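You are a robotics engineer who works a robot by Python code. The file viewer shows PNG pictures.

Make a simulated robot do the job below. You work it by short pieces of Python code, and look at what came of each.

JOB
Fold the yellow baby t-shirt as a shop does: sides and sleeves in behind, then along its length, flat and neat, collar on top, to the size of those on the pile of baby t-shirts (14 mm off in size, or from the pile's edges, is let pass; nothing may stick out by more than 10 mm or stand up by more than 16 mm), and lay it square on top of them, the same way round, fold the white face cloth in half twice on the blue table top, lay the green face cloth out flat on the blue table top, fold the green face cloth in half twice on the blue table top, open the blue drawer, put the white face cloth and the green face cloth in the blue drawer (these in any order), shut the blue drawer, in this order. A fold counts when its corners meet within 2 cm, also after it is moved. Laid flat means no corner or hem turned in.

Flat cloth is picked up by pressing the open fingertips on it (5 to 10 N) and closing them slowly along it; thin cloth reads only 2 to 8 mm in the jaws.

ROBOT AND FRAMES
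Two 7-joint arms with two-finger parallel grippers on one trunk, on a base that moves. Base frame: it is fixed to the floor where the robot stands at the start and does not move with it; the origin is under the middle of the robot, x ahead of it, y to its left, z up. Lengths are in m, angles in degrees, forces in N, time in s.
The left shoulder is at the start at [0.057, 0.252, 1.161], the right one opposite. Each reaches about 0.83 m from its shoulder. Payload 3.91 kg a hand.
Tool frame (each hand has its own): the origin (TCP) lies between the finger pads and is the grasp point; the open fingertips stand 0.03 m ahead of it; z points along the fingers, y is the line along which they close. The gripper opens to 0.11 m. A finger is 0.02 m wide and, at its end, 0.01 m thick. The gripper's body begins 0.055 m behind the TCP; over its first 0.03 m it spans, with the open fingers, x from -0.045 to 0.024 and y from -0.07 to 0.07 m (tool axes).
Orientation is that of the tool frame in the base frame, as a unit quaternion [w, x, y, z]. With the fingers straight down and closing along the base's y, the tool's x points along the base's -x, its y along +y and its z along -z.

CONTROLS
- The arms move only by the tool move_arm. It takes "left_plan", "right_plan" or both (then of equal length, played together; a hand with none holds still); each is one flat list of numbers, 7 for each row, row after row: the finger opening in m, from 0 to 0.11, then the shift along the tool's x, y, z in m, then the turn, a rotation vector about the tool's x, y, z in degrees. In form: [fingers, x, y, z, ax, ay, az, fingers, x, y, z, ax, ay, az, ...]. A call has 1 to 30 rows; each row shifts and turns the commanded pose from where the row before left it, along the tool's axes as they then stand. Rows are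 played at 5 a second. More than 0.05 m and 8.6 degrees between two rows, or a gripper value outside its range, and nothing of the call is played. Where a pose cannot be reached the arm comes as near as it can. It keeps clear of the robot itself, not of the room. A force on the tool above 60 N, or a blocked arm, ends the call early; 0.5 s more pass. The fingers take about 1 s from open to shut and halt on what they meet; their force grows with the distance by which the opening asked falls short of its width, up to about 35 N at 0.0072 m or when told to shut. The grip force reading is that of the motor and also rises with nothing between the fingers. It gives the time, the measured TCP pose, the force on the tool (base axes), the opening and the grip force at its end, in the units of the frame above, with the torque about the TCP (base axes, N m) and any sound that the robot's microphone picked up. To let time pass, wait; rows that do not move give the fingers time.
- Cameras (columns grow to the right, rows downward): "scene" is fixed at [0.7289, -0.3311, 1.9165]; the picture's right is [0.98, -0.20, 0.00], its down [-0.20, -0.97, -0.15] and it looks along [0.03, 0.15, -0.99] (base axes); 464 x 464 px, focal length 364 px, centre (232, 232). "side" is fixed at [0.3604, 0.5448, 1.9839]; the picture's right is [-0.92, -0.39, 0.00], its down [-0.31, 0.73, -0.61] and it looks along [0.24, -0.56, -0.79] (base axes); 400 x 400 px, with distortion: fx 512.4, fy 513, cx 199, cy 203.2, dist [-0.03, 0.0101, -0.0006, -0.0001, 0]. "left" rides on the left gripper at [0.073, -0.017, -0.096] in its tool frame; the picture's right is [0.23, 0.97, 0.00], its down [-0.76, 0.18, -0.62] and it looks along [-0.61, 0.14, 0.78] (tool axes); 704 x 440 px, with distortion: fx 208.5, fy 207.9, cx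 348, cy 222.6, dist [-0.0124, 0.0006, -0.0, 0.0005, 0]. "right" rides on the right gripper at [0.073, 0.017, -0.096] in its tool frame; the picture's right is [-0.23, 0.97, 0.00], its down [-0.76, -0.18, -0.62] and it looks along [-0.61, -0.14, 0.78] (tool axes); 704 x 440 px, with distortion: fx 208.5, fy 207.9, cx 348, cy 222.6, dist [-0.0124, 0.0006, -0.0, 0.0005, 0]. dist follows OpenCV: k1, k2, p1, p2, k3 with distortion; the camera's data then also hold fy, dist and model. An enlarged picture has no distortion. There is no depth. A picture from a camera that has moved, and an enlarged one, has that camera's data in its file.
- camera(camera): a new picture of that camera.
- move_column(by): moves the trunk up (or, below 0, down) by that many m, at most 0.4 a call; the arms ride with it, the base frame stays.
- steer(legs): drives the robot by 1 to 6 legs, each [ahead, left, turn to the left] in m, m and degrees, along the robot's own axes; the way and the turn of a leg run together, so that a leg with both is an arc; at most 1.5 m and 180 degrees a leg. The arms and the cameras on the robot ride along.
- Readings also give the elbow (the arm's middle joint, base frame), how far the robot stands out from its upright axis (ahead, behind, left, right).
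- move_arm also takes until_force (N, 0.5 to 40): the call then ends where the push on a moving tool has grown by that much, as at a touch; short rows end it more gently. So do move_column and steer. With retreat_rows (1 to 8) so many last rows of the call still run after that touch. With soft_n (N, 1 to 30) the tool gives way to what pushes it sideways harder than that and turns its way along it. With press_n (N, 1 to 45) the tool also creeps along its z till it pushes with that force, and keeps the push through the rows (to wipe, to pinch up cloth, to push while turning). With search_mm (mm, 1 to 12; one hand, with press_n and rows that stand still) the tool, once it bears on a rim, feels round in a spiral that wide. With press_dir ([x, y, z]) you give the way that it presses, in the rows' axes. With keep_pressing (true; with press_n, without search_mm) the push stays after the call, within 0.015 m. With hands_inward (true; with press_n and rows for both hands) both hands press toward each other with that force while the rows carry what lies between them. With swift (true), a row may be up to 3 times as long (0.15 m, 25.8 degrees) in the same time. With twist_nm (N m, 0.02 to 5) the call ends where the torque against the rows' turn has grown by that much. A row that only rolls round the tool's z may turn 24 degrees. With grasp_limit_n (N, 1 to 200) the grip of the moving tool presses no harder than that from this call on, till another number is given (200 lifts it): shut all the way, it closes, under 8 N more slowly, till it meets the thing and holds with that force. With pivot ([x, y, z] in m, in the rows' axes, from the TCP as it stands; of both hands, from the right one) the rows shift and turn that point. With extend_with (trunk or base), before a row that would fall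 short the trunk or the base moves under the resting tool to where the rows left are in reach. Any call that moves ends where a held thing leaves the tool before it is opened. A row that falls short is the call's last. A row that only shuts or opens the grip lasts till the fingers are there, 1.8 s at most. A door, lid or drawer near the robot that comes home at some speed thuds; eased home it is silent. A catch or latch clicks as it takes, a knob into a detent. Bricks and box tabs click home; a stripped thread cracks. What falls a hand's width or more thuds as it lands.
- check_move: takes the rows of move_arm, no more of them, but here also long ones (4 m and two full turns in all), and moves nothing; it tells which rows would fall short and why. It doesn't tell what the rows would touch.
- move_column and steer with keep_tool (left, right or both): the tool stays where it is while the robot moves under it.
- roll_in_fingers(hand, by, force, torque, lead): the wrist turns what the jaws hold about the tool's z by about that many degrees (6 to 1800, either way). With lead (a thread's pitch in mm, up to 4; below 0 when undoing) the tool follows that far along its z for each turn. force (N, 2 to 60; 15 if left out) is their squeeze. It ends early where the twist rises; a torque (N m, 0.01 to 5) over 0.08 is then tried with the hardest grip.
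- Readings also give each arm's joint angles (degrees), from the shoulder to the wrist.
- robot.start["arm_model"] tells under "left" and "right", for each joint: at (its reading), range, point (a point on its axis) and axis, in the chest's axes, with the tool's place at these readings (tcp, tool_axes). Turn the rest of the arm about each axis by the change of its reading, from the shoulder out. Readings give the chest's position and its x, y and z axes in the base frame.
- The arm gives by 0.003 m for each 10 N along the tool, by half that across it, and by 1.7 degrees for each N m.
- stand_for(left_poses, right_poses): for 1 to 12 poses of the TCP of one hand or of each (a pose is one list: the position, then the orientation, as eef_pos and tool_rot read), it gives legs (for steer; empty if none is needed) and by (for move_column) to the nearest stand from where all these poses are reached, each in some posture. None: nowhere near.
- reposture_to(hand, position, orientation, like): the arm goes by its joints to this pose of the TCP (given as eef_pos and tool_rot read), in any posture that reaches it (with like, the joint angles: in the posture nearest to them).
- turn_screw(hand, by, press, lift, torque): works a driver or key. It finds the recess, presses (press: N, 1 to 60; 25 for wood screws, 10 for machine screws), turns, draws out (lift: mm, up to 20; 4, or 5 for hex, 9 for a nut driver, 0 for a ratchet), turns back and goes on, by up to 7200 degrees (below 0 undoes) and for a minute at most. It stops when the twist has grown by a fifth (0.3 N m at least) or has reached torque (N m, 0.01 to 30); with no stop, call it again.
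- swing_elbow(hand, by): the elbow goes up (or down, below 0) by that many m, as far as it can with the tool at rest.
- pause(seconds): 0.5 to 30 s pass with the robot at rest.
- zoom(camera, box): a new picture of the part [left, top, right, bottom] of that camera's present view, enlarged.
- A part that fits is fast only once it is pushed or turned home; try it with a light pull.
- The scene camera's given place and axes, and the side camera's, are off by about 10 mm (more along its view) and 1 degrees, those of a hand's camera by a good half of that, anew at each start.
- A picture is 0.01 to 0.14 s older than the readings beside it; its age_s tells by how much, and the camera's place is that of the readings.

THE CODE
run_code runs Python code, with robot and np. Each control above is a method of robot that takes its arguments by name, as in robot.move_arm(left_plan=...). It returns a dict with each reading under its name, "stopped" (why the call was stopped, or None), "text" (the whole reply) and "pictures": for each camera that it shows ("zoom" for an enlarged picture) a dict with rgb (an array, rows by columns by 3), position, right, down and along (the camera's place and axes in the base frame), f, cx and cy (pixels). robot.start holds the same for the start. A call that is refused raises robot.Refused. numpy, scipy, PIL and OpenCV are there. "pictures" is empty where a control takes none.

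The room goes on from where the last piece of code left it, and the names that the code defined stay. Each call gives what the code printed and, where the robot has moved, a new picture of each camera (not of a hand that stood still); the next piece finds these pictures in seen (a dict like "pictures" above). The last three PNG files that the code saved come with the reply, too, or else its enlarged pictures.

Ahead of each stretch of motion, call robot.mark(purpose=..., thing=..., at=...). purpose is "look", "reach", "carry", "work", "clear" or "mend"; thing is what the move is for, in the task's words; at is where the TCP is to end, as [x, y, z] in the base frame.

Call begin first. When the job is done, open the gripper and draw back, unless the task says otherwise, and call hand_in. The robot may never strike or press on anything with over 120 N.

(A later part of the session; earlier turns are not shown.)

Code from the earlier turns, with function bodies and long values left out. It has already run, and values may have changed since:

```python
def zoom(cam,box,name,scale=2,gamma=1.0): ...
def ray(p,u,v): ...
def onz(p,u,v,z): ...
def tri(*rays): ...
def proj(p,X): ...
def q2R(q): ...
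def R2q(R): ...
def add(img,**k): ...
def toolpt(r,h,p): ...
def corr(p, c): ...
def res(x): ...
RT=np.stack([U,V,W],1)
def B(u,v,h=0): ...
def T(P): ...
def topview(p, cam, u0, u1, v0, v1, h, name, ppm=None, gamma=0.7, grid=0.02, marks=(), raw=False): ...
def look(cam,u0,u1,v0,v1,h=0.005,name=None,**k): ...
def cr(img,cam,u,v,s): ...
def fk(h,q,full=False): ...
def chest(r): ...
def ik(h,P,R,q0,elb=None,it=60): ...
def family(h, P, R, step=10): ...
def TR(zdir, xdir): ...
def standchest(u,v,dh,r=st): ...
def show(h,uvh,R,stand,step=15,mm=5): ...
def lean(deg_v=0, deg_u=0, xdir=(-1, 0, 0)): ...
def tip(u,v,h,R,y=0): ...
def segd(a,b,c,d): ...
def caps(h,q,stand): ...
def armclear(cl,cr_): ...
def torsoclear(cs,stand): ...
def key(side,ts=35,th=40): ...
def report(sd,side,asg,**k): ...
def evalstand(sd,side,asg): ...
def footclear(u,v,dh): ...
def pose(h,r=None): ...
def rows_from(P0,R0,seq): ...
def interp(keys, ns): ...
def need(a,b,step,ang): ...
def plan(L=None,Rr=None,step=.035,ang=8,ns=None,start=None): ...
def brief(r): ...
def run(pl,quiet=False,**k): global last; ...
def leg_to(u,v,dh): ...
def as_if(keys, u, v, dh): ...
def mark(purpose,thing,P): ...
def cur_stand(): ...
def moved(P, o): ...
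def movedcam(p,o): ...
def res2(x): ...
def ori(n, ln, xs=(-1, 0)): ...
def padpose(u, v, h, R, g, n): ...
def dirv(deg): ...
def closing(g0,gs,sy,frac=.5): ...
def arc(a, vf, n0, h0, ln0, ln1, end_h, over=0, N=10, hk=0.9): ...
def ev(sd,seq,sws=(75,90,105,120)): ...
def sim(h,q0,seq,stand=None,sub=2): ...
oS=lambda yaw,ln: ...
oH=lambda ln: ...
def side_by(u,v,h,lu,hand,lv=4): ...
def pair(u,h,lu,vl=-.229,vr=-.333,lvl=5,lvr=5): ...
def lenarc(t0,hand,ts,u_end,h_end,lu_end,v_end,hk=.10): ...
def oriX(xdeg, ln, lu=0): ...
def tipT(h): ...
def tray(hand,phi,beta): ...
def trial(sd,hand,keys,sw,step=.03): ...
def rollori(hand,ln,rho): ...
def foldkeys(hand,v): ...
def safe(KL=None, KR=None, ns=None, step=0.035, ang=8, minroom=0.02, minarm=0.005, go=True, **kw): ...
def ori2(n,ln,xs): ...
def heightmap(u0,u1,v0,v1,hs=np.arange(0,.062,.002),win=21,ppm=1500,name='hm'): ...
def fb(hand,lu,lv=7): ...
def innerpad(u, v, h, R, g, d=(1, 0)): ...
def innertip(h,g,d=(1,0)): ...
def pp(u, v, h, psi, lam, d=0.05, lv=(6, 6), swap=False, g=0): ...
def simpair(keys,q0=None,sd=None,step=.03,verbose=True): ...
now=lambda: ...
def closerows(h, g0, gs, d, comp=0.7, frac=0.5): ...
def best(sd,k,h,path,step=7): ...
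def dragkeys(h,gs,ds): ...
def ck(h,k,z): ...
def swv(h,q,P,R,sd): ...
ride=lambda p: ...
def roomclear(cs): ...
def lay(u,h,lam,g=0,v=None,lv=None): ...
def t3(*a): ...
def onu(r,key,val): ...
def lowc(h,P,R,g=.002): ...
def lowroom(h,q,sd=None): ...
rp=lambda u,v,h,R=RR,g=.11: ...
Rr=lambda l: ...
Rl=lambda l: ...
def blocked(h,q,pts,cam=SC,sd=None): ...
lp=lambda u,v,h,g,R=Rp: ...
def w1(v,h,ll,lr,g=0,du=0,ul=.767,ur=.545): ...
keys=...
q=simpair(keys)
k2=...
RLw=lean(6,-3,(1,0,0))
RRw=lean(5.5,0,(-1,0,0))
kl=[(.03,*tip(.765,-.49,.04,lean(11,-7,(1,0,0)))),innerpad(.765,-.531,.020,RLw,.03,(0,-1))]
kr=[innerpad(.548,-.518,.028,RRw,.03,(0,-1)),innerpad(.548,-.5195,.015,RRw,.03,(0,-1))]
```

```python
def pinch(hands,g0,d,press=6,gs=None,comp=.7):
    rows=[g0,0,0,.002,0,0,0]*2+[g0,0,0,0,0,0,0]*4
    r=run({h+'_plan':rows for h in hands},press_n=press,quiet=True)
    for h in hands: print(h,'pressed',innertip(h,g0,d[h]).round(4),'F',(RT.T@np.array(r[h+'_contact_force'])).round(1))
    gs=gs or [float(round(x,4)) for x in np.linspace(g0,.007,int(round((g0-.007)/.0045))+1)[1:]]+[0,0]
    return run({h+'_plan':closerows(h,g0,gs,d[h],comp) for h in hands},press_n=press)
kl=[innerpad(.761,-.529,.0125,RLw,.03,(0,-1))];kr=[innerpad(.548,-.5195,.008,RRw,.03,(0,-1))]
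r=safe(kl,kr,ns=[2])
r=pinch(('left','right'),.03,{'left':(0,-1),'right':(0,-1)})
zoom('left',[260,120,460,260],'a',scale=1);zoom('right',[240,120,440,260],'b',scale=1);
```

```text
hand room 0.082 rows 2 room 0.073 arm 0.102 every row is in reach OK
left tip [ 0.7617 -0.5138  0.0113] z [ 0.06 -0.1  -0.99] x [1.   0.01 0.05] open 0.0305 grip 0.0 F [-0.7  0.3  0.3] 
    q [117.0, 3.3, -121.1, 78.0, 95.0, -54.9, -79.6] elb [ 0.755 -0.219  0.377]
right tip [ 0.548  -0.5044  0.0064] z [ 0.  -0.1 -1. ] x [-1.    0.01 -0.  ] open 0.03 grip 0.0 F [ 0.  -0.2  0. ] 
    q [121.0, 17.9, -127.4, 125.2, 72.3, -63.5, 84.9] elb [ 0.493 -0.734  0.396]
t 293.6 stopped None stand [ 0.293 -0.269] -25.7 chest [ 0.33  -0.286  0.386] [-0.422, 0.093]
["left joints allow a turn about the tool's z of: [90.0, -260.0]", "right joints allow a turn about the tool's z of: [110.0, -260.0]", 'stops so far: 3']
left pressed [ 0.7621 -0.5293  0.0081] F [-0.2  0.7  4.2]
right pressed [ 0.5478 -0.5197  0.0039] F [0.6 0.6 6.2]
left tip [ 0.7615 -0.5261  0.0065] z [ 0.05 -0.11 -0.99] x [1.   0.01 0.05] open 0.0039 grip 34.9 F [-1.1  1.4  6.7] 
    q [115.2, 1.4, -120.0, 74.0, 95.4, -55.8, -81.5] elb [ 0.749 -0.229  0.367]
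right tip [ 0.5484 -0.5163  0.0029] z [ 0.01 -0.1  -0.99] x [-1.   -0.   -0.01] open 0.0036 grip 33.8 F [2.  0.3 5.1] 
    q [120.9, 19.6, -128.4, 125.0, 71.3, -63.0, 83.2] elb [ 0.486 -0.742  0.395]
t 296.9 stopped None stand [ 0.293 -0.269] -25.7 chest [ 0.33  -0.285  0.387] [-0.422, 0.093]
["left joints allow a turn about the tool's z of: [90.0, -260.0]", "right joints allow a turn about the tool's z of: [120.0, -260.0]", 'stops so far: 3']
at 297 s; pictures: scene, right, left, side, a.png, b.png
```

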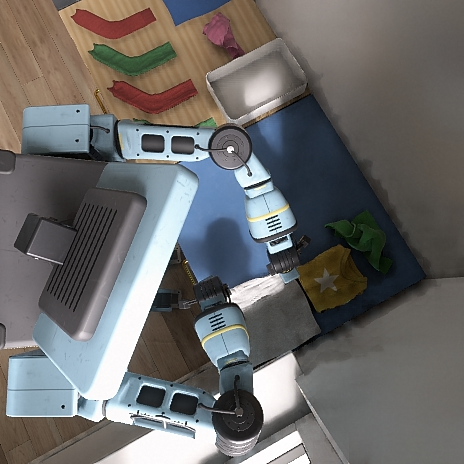

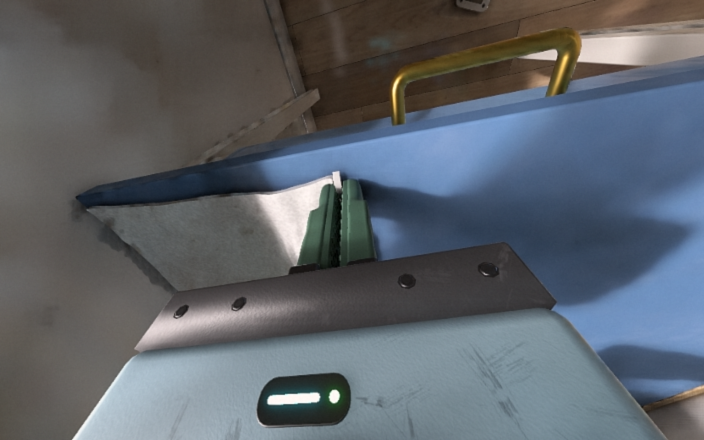

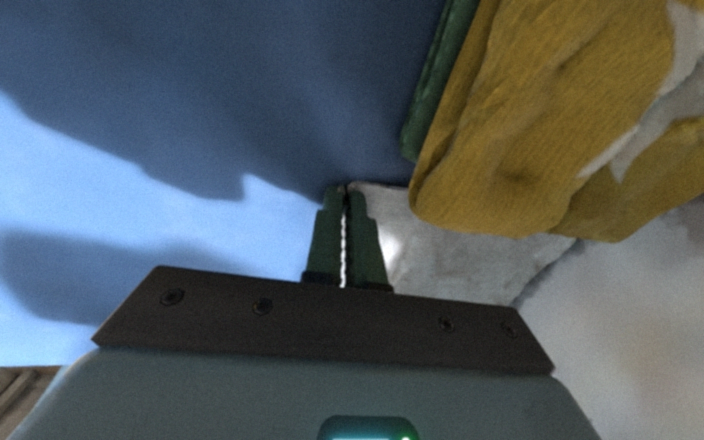

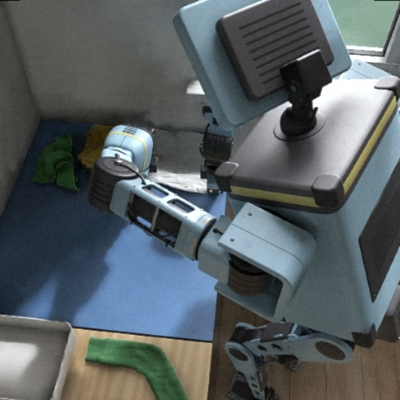

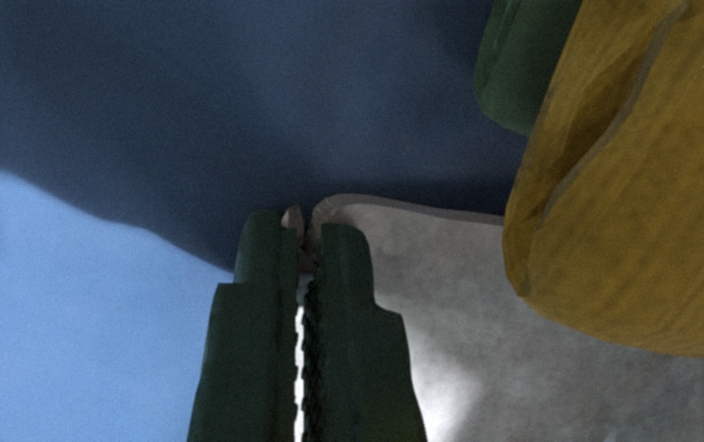

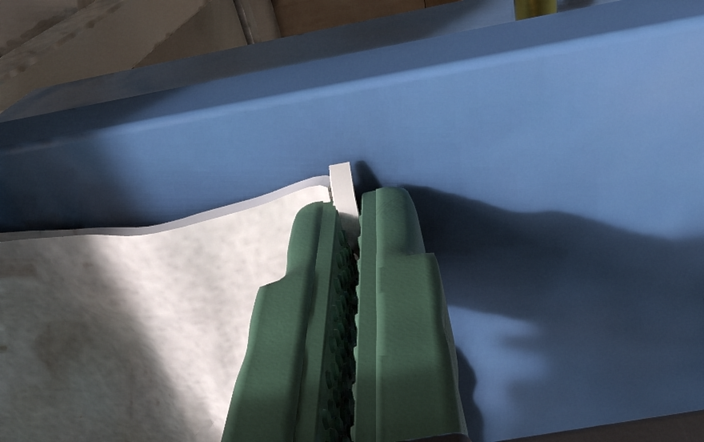

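```python
def w1(v,h,ll,lr,g=0,du=0,dv=-.0098): return [(g,*tip(.7615+du,v+dv,h+.004,lean(ll,-3,(1,0,0)))),(g,*tip(.5484+du,v,h,lean(lr,1,(-1,0,0))))]
k=[w1(-.505,.018,6,5),w1(-.44,.05,6,1),w1(-.305,.095,5,-9,du=.008)]
simpair([now()]+k)
mark('work','white face cloth',k[-1][1][1])
r=safe([x[0] for x in k],[x[1] for x in k],ns=[2,5,9])
if r: look('scene',.50,.82,-.60,-.28,h=0.003,name='a',grid=.01);look('left',.66,.86,-.56,-.36,h=0.007,name='b',grid=.01);look('right',.48,.68,-.56,-.36,h=0.003,name='c',grid=.01);
```

```text
1 n 1 err 0.000 0.000 arm 0.098 room 0.063 torso 0.057 [ 118    4 -120   78   95  -56  -80] [ 122   19 -126  125   76  -64   82]
2 n 3 err 0.000 0.000 arm 0.097 room 0.069 torso 0.064 [ 124   15 -121   95   93  -56  -75] [ 123   13 -119  126   81  -64   87]
3 n 5 err 0.000 0.000 arm 0.098 room 0.080 torso 0.040 [ 135   37 -127  118   90  -57  -77] [ 121   -1 -107  119   88  -63   93]
hand room 0.086 rows 16 room 0.060 arm 0.097 every row is in reach OK
left tip [ 0.7692 -0.3158  0.0975] z [ 0.05 -0.08 -1.  ] x [1.   0.   0.05] open 0.0036 grip 34.9 F [-0.2 -0.2 -0.2] 
    q [134.5, 36.7, -126.0, 117.5, 89.7, -57.9, -77.0] elb [ 0.778 -0.024  0.459]
right tip [ 0.5576 -0.3052  0.0934] z [-0.02  0.16 -0.99] x [-1.   -0.    0.02] open 0.0034 grip 32.5 F [ 0.2 -0.4 -0.1] 
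    q [120.0, -1.0, -106.6, 118.5, 87.8, -63.5, 92.9] elb [ 0.549 -0.634  0.403]
t 300.5 stopped None stand [ 0.293 -0.268] -25.7 chest [ 0.33  -0.286  0.387] [-0.422, 0.093]
["left joints allow a turn about the tool's z of: [90.0, -250.0]", "right joints allow a turn about the tool's z of: [80.0, -260.0]", 'stops so far: 3']
at 301 s; pictures: scene, right, left, side, a.png, b.png, c.png
```

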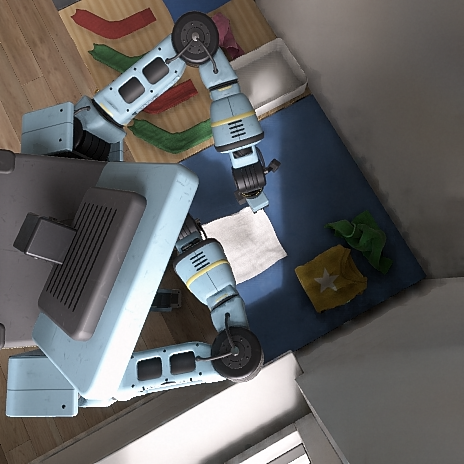

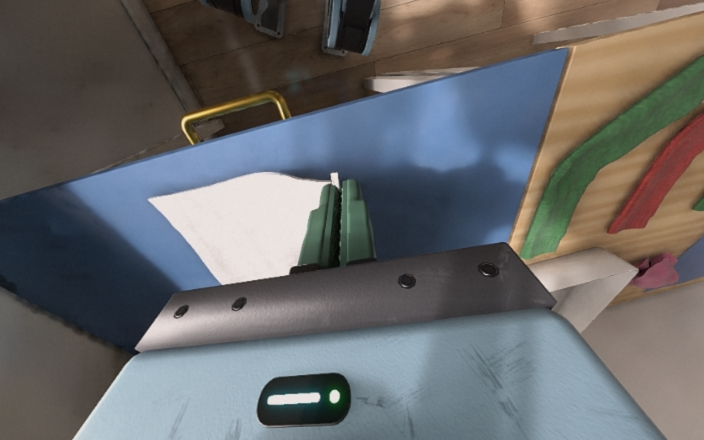

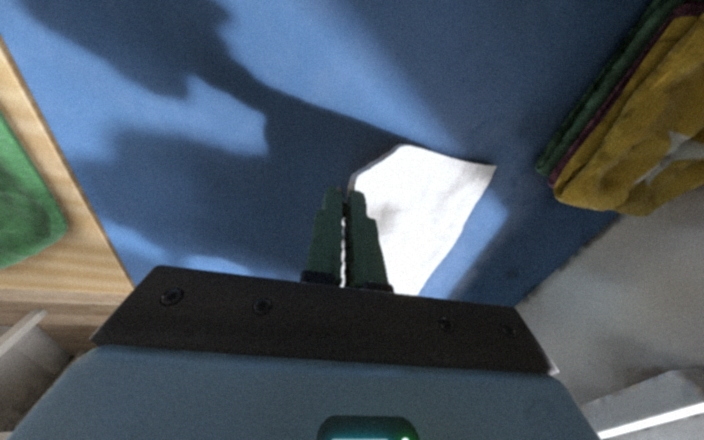

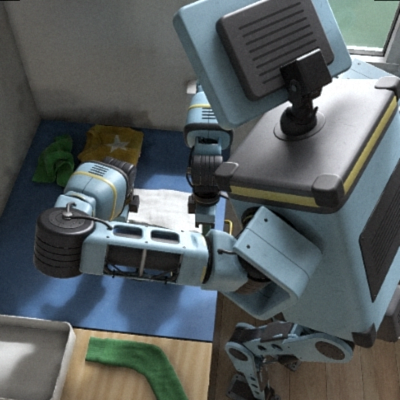

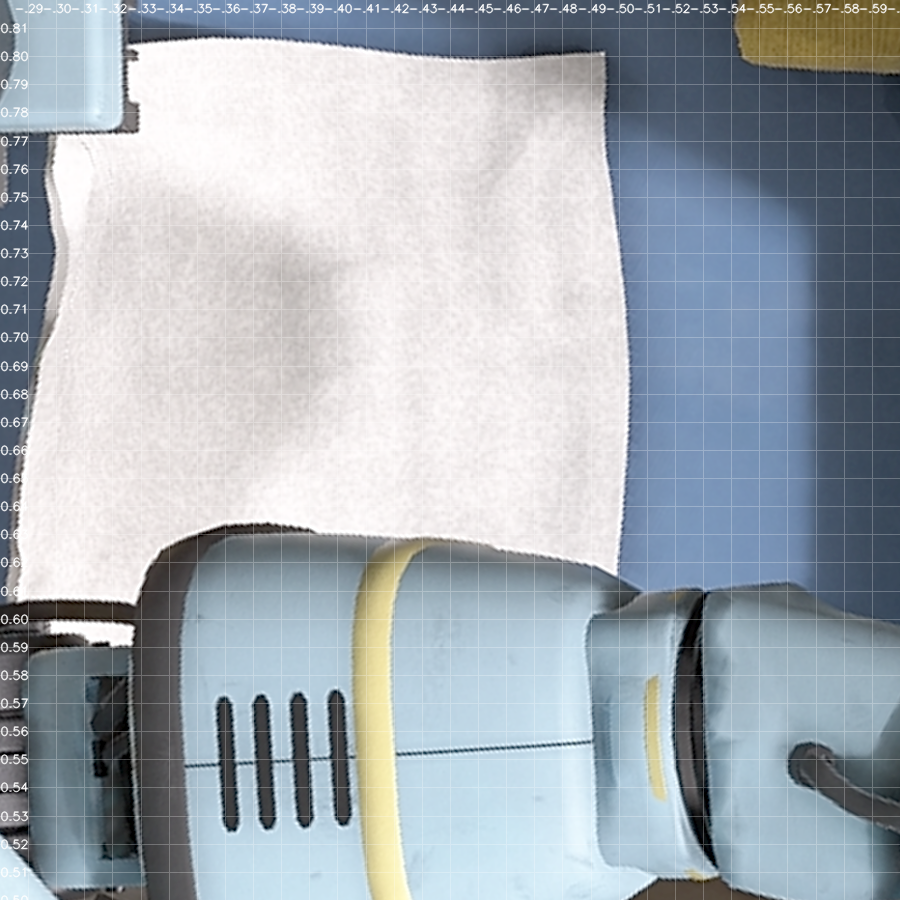

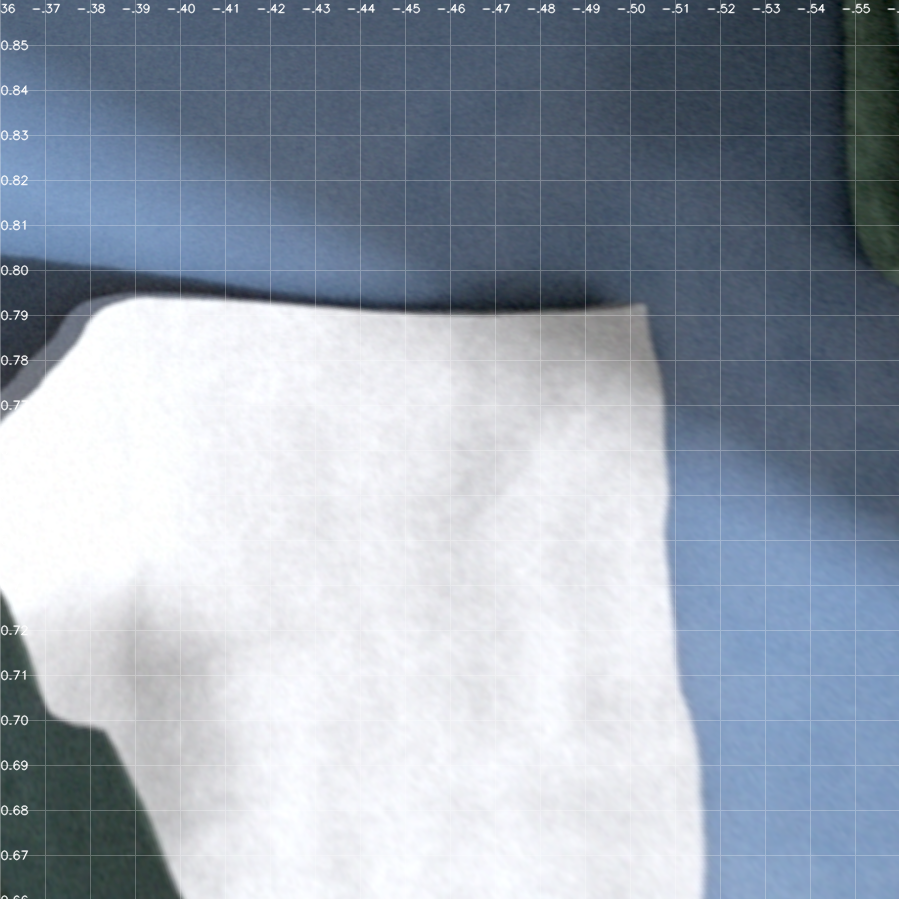

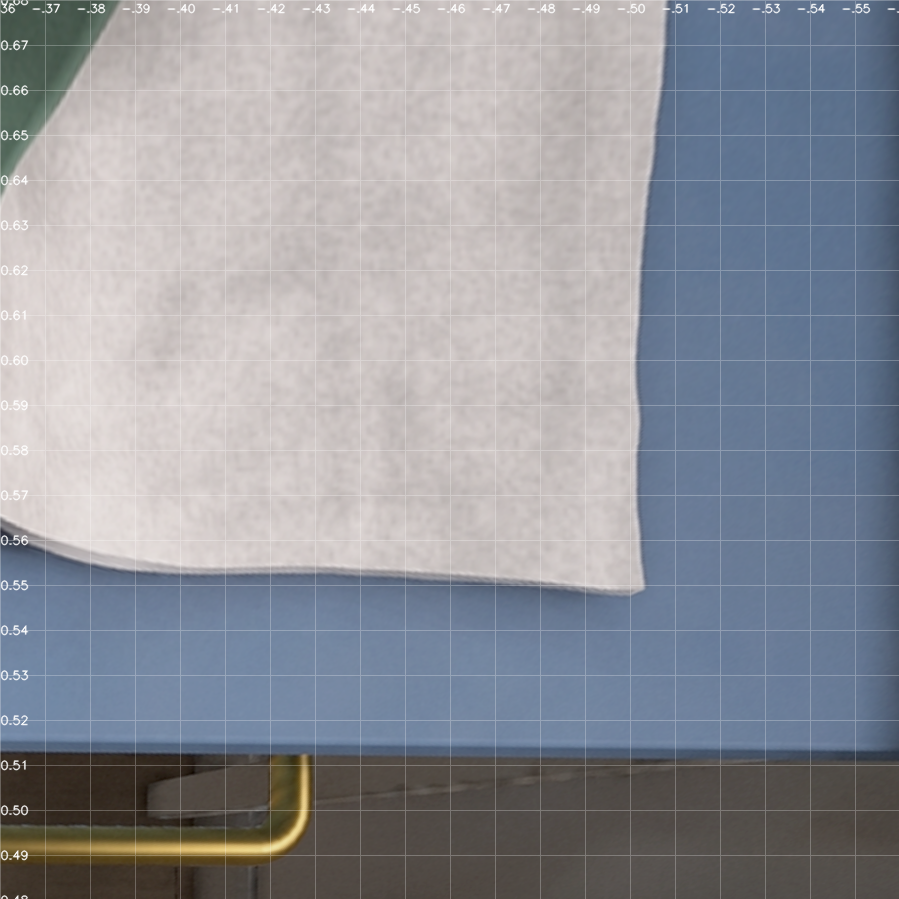

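```python
def w2(v,h,ll,lr,g=0,ul=.779,ur=.568,dv=-.0015): return [(g,*tip(ul,v+dv,h+.004,lean(ll,-3,(1,0,0)))),(g,*tip(ur,v,h,lean(lr,1,(-1,0,0))))]
k=[w2(-.365,.10,2,-10,ul=.777,ur=.566,dv=-.005),w2(-.422,.072,-3,-10),w2(-.462,.036,-6,-8),w2(-.476,.016,-6,-7)]
simpair([now()]+k)
mark('work','white face cloth',k[-1][1][1])
r=safe([x[0] for x in k],[x[1] for x in k],ns=[4,4,4,3])
if r: look('left',.68,.84,-.53,-.35,h=0.009,name='b',grid=.01);look('right',.50,.66,-.53,-.35,h=0.005,name='c',grid=.01);
```

```text
1 n 3 err 0.000 0.000 arm 0.100 room 0.079 torso 0.051 [ 133   26 -122  107   96  -61  -79] [ 121   10 -108  123   89  -63   85]
2 n 3 err 0.000 0.000 arm 0.097 room 0.063 torso 0.078 [ 127   14 -122   92  100  -65  -82] [ 120   19 -113  124   85  -60   78]
3 n 2 err 0.000 0.000 arm 0.096 room 0.044 torso 0.057 [ 121    5 -122   78  101  -67  -85] [ 117   23 -117  123   81  -59   74]
4 n 1 err 0.000 0.000 arm 0.096 room 0.041 torso 0.052 [ 118    2 -122   73  101  -67  -86] [ 116   24 -120  121   78  -58   73]
hand room 0.090 rows 15 room 0.041 arm 0.096 every row is in reach OK
left tip [ 0.7792 -0.4771  0.0195] z [ 0.06  0.1  -0.99] x [ 1.   -0.01  0.05] open 0.0036 grip 33.9 F [-0.4  0.2  0.2] 
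    q [116.9, 2.2, -121.1, 72.9, 99.6, -67.3, -86.2] elb [ 0.751 -0.225  0.379]
right tip [ 0.5665 -0.4767  0.0163] z [-0.02  0.12 -0.99] x [-1.    0.    0.02] open 0.0034 grip 32.4 F [0.1 0.2 1.2] 
    q [116.3, 24.1, -120.4, 121.5, 78.5, -57.5, 72.9] elb [ 0.47  -0.759  0.376]
t 304.0 stopped None stand [ 0.293 -0.269] -25.7 chest [ 0.329 -0.286  0.389] [-0.422, 0.093]
["left joints allow a turn about the tool's z of: [80.0, -260.0]", "right joints allow a turn about the tool's z of: [100.0, -250.0]", 'stops so far: 3']
at 304 s; pictures: scene, right, left, side, b.png, c.png
```

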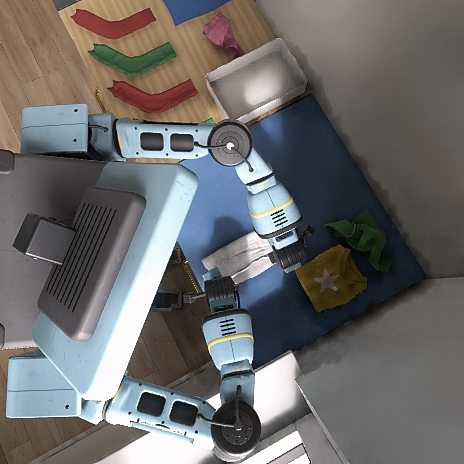

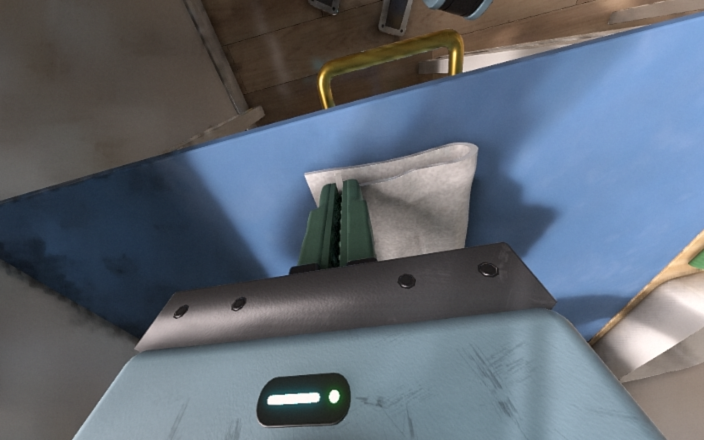

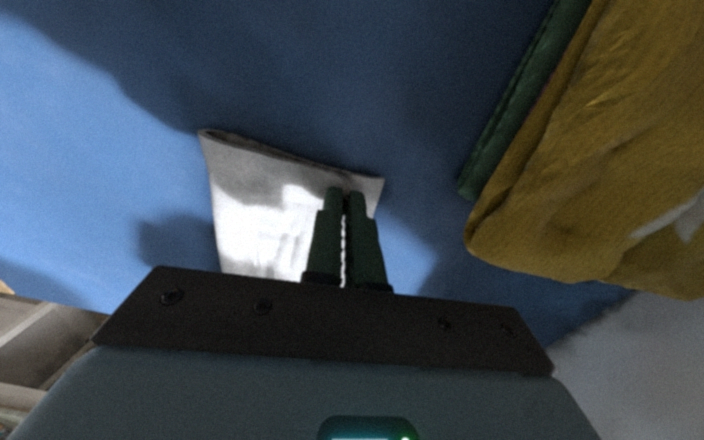

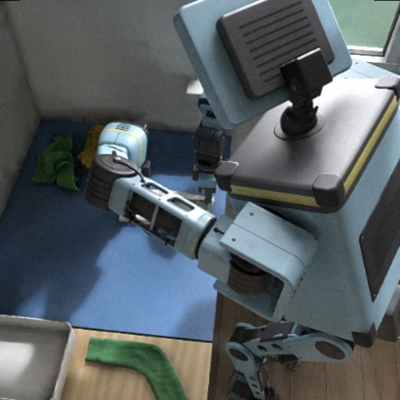

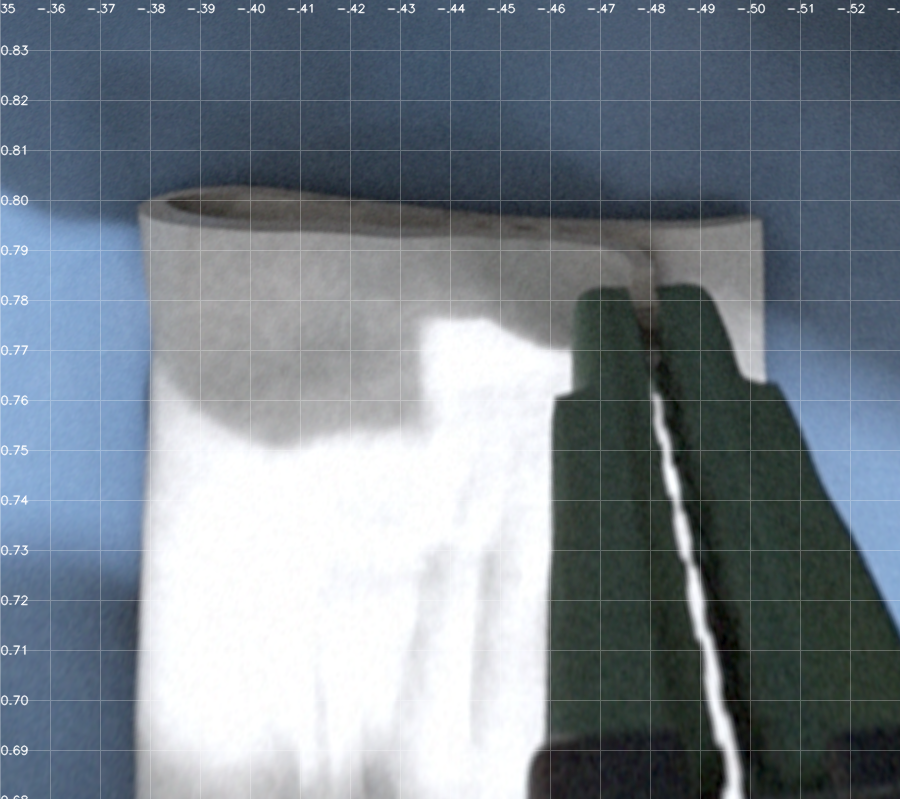

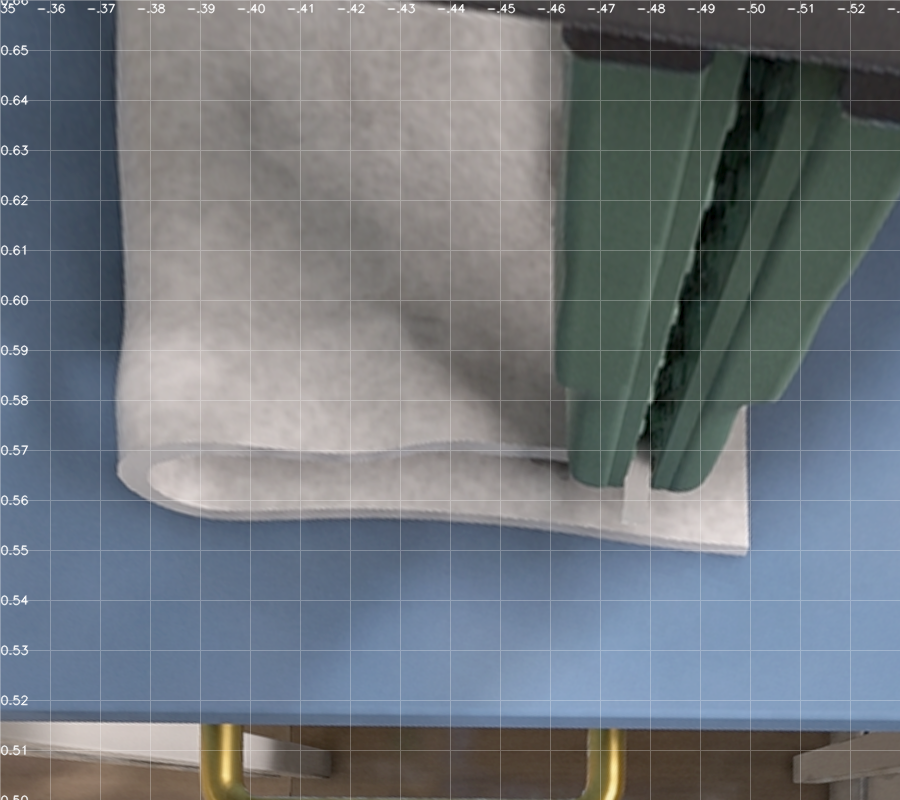

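```python
k=[w2(-.483,.015,-6,-6,g=.014),w2(-.490,.016,-4,-4,g=.024),w2(-.512,.020,0,0,g=.026),w2(-.522,.045,3,3,g=.028)]
simpair([now()]+k)
mark('clear','white face cloth',k[-1][1][1])
r=safe([x[0] for x in k],[x[1] for x in k],ns=[2,2,3,2])
if r: look('left',.68,.84,-.53,-.35,h=0.009,name='b',grid=.01);look('right',.50,.66,-.53,-.35,h=0.005,name='c',grid=.01);look('scene',.50,.82,-.60,-.28,h=0.005,name='a',grid=.01);
```

```text
1 n 1 err 0.000 0.000 arm 0.096 room 0.041 torso 0.051 [ 116    1 -121   70  100  -68  -87] [ 117   24 -121  121   78  -58   73]
2 n 1 err 0.000 0.000 arm 0.096 room 0.042 torso 0.052 [ 116    1 -120   71  100  -66  -87] [ 117   24 -121  121   78  -59   73]
3 n 1 err 0.000 0.000 arm 0.096 room 0.040 torso 0.050 [ 116    0 -119   69   99  -64  -87] [ 119   24 -123  122   78  -62   73]
4 n 1 err 0.000 0.000 arm 0.096 room 0.040 torso 0.051 [ 118    2 -117   72  100  -63  -86] [ 123   24 -122  124   81  -65   73]
hand room 0.089 rows 9 room 0.040 arm 0.096 every row is in reach OK
left tip [ 0.7802 -0.5239  0.0495] z [ 0.05 -0.05 -1.  ] x [1.   0.01 0.05] open 0.0266 grip 0.0 F [-0.1 -0.2  0. ] 
    q [119.0, 1.7, -117.3, 71.8, 100.1, -63.1, -86.0] elb [ 0.75  -0.228  0.388]
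right tip [ 0.5688 -0.5219  0.0444] z [-0.01 -0.06 -1.  ] x [-1.   -0.    0.01] open 0.0274 grip 0.1 F [ 0.4 -0.1  0.1] 
    q [123.8, 24.4, -121.8, 124.1, 80.7, -65.6, 73.6] elb [ 0.468 -0.76   0.411]
t 306.3 stopped None stand [ 0.293 -0.269] -25.7 chest [ 0.331 -0.286  0.386] [-0.422, 0.093]
["left joints allow a turn about the tool's z of: [80.0, -270.0]", "right joints allow a turn about the tool's z of: [100.0, -240.0]", 'stops so far: 3']
at 306 s; pictures: scene, right, left, side, b.png, c.png, a.png
```

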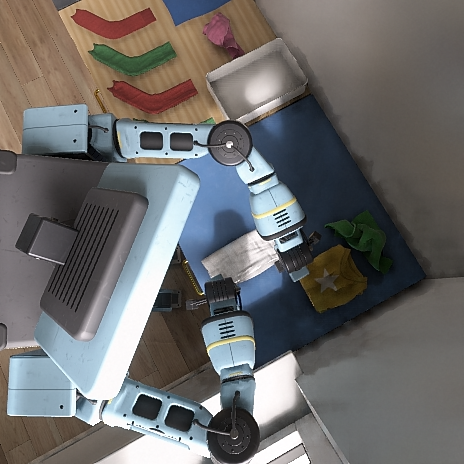

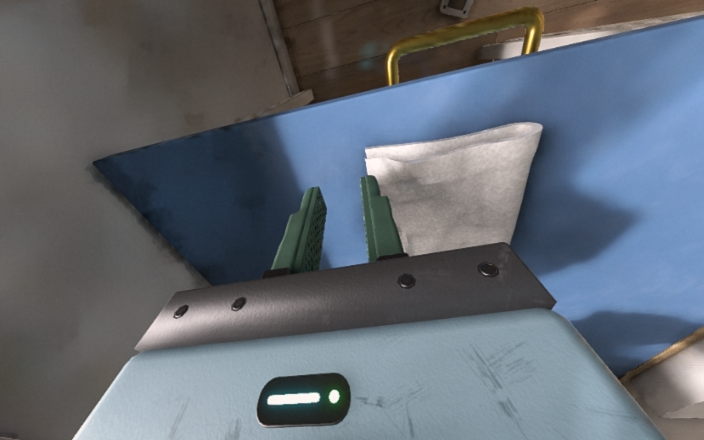

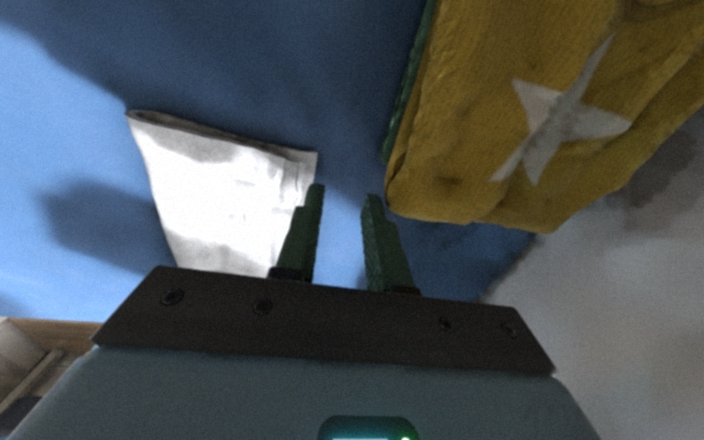

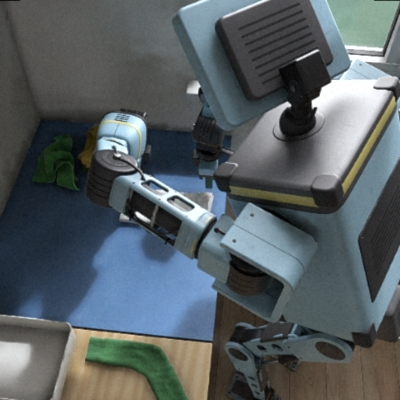

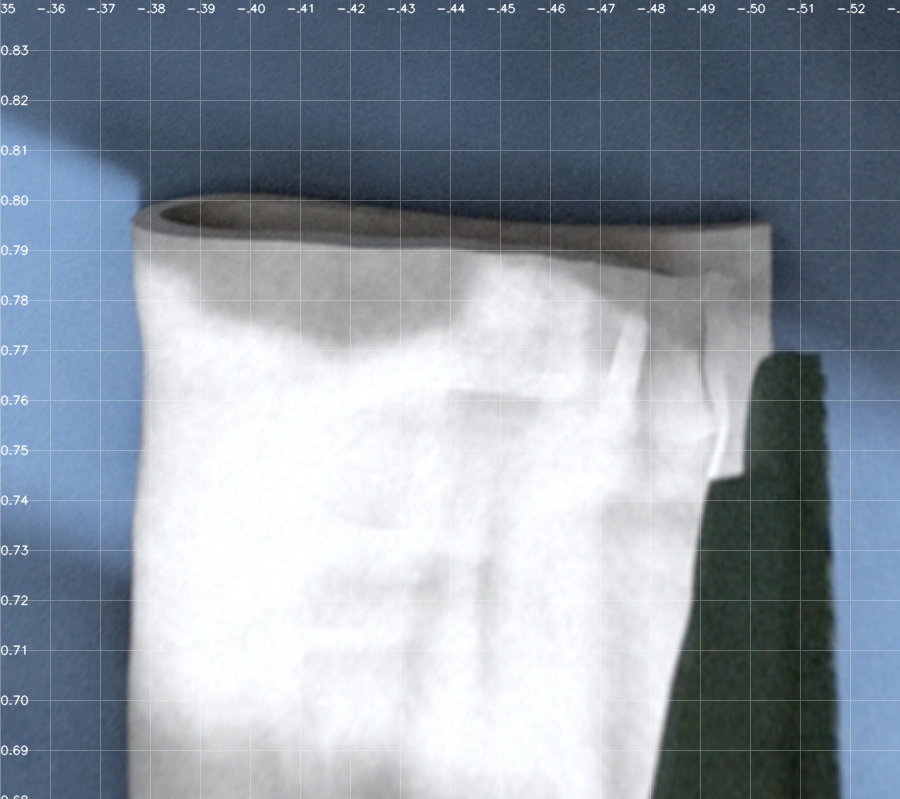

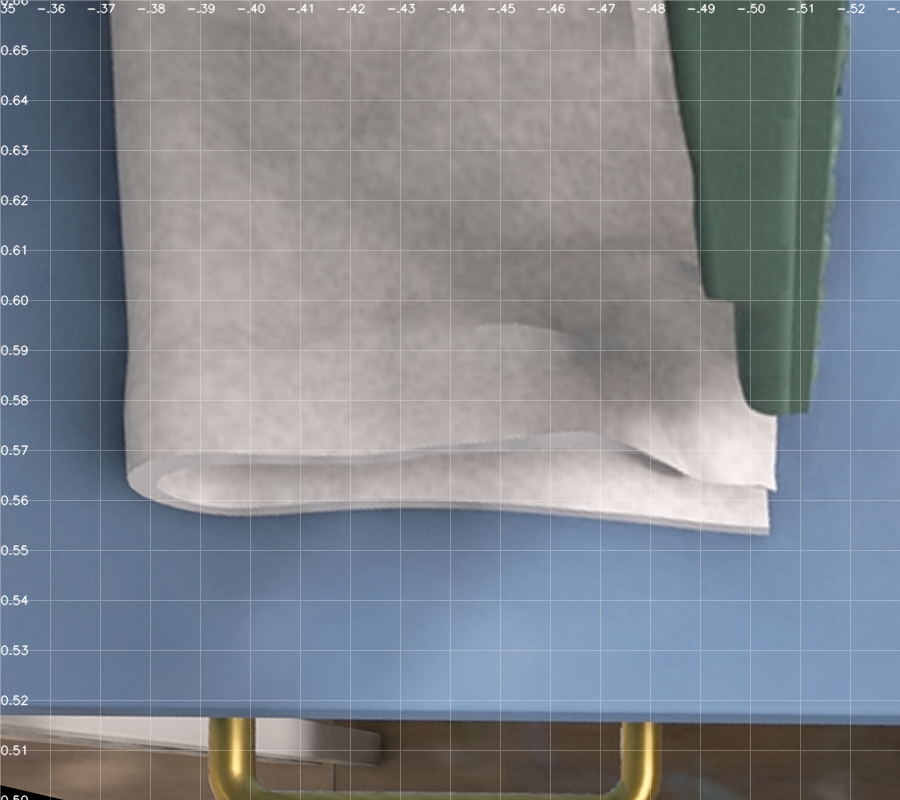

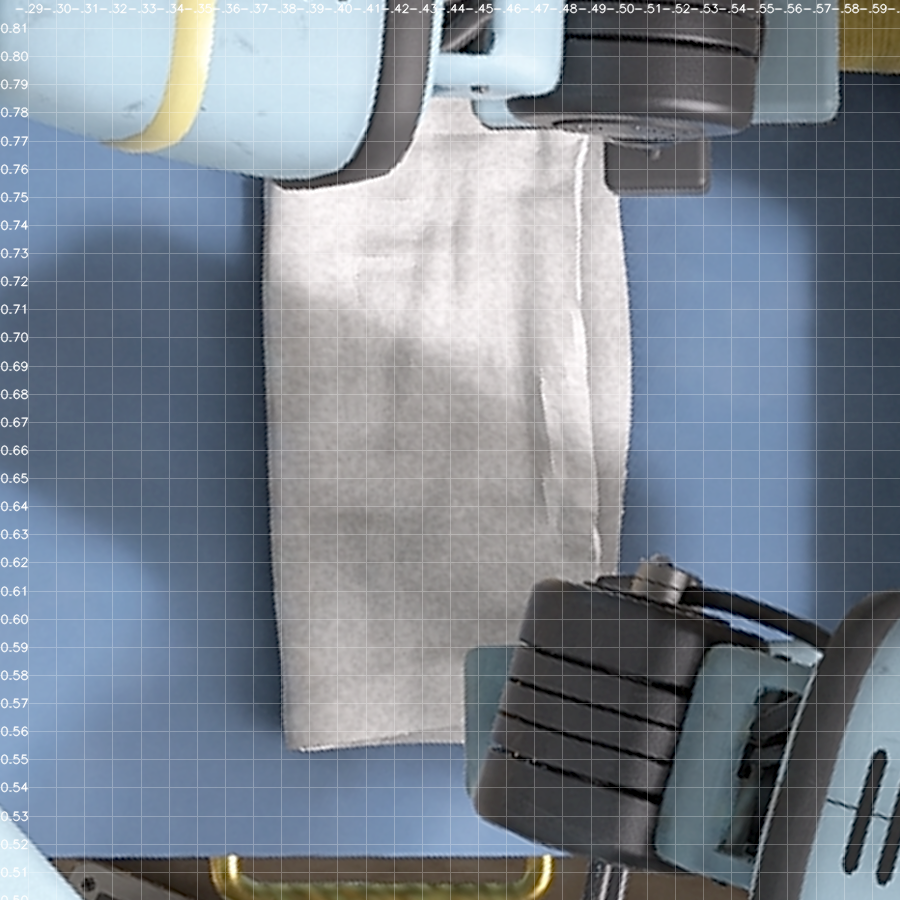

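```python
RL2=lean(8,5,(0,1,0));RR2=lean(-6,5,(0,-1,0))
kl=[(.032,*tip(.785,-.45,.06,lean(6,1,(1,1,0)))),(.034,*tip(.789,-.395,.045,RL2)),innerpad(.770,-.392,.026,RL2,.035,(-1,0))]
kr=[(.032,*tip(.67,-.51,.07,lean(-3,2,(-1,-1,0)))),(.034,*tip(.785,-.485,.045,RR2)),innerpad(.775,-.481,.022,RR2,.035,(-1,0))]
simpair([now()]+list(zip(kl,kr)))
mark('reach','white face cloth',kr[-1][1])
r=safe(kl,kr,ns=[6,6,2])
if r: look('left',.72,.84,-.47,-.35,h=0.011,name='b',grid=.01);look('right',.72,.84,-.54,-.42,h=0.005,name='c',grid=.01);look('scene',.76,1.04,-.76,-.48,h=0.055,name='a',grid=.01,gamma=.6)
```

```text
1 n 6 err 0.000 0.000 arm 0.046 room 0.042 torso 0.057 [ 124   16 -120   89  101  -57  -41] [ 123   19 -115  102   97  -66    8]
2 n 6 err 0.000 0.000 arm 0.028 room 0.073 torso 0.054 [ 125   25 -125   96  104  -51   -1] [ 112    2 -108   62  104  -74  -58]
3 n 1 err 0.000 0.000 arm 0.028 room 0.094 torso 0.049 [ 123   24 -126   95  102  -49   -1] [ 109   -1 -109   57  103  -73  -60]
hand room 0.096 rows 14 room 0.042 arm 0.026 every row is in reach OK
left tip [ 0.7869 -0.3914  0.0237] z [-0.09 -0.14 -0.99] x [-0.01  0.99 -0.14] open 0.0356 grip 0.1 F [-0.4  0.1 -0.2] 
    q [122.4, 24.2, -126.2, 94.8, 101.9, -48.9, -1.2] elb [ 0.788 -0.101  0.406]
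right tip [ 0.7926 -0.4817  0.0187] z [-0.09  0.1  -0.99] x [-0.01 -0.99 -0.1 ] open 0.0333 grip 0.1 F [-0.1 -0.2 -0.3] 
    q [107.2, -1.6, -107.2, 55.1, 102.0, -73.8, -60.8] elb [ 0.547 -0.63   0.329]
t 309.5 stopped None stand [ 0.293 -0.269] -25.7 chest [ 0.33  -0.286  0.388] [-0.422, 0.093]
["left joints allow a turn about the tool's z of: [170.0, -150.0]", "right joints allow a turn about the tool's z of: [240.0, -110.0]", 'stops so far: 3']
at 310 s; pictures: scene, right, left, side, b.png, c.png, a.png
```

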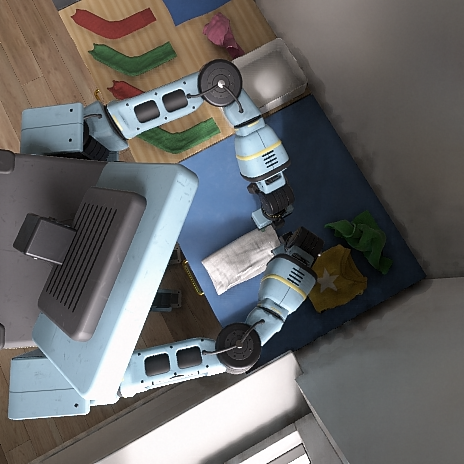

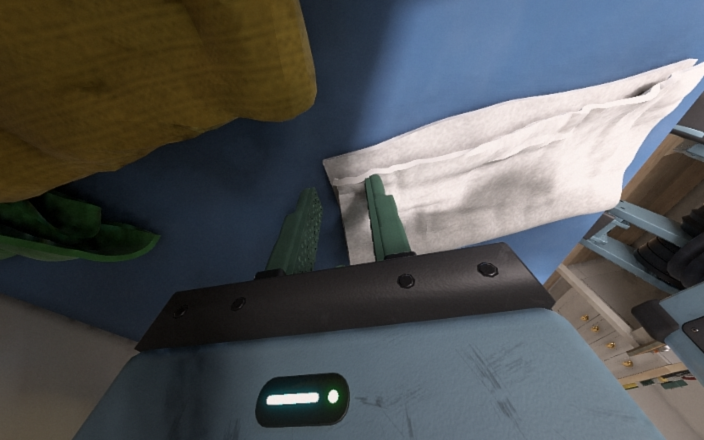

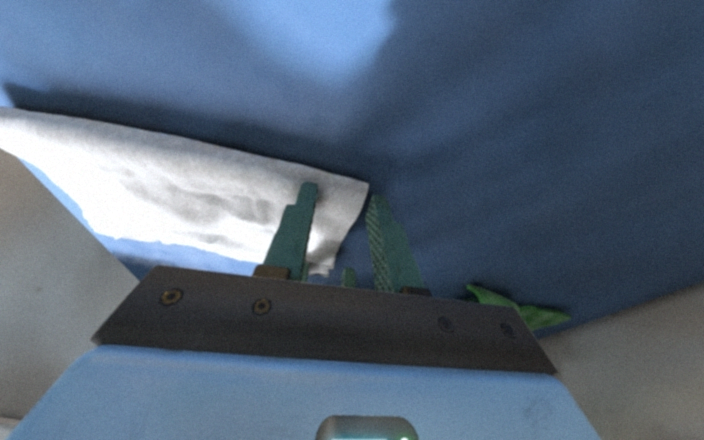

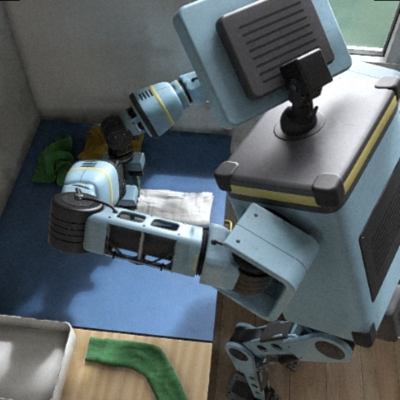

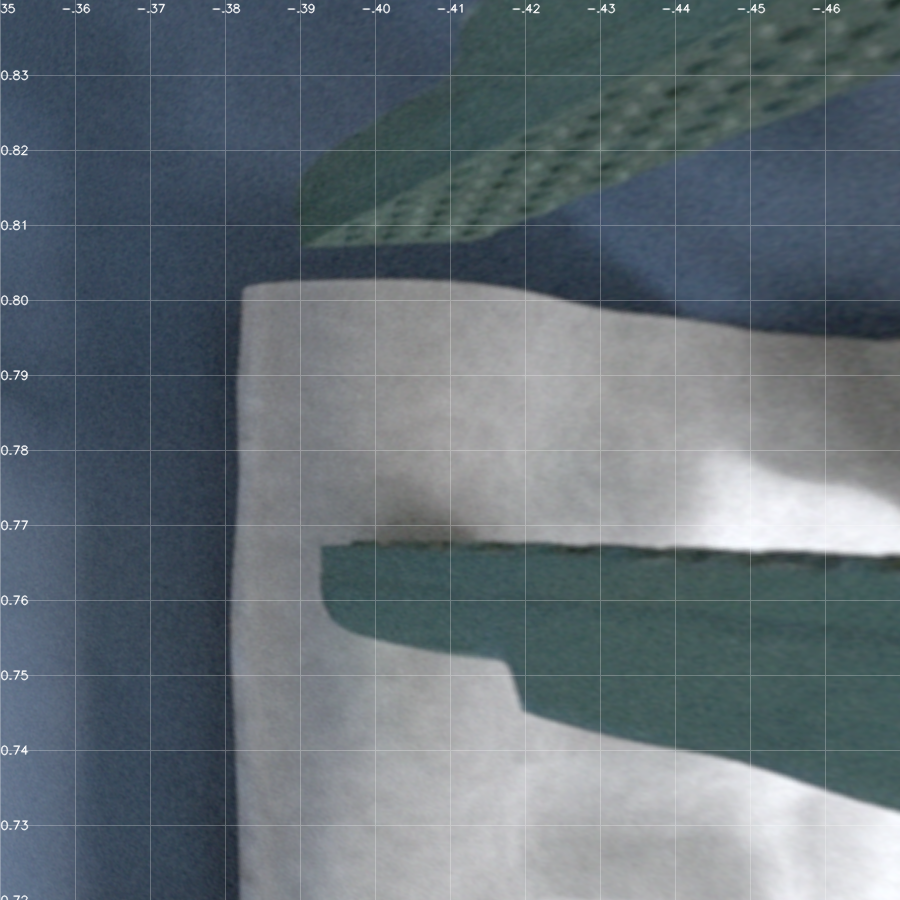

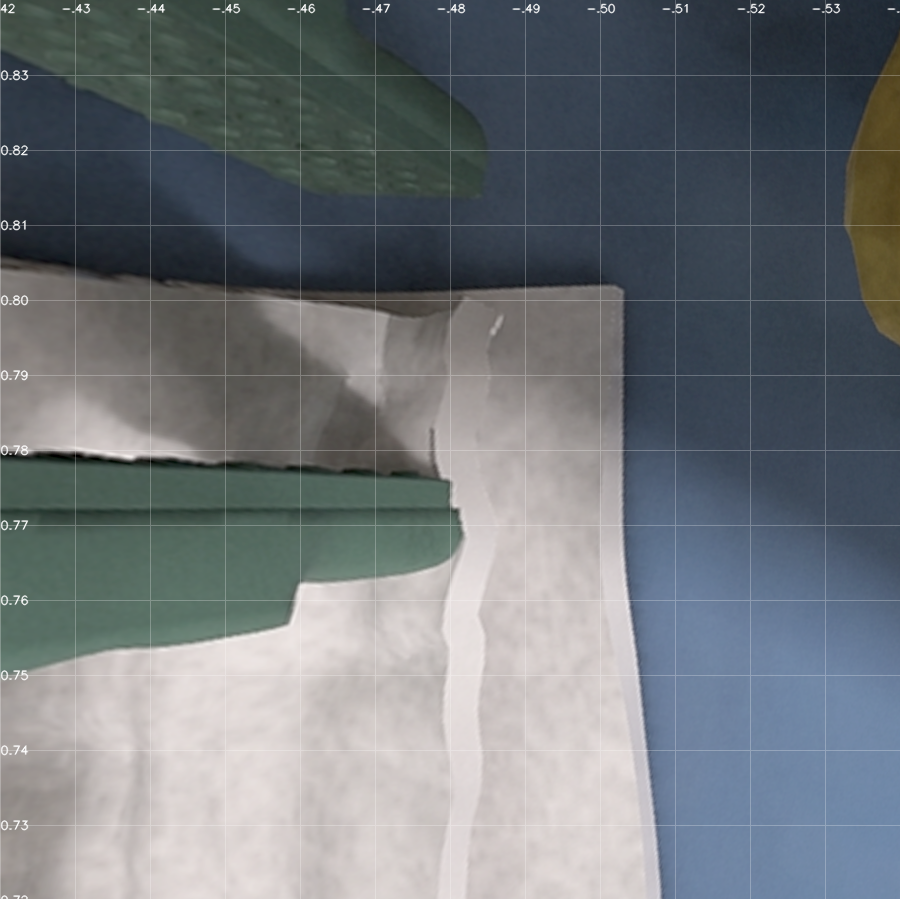

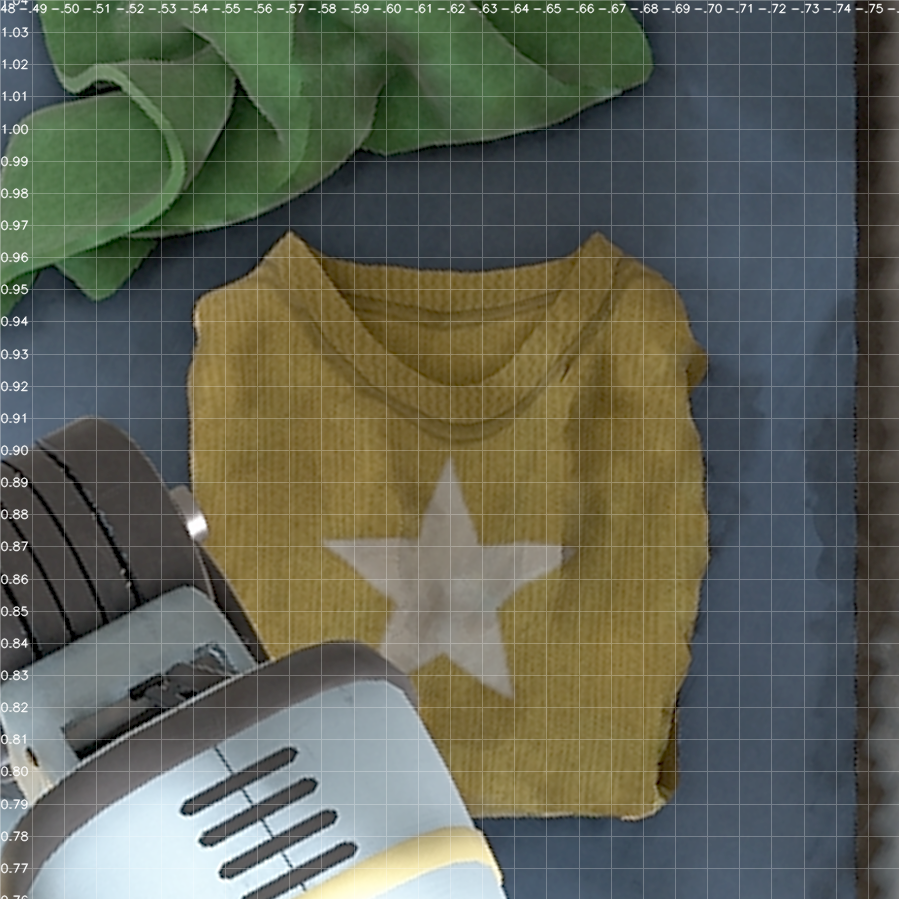

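```python
zoom('right',[305,130,425,220],'a',scale=2,gamma=1.0);zoom('right',[400,40,704,230],'b',scale=2,gamma=1.6);look('side',.54,.82,-.58,-.30,h=0.005,name='c',grid=.01,gamma=1.5);
```

```text
at 310 s; pictures: a.png, b.png, c.png
```

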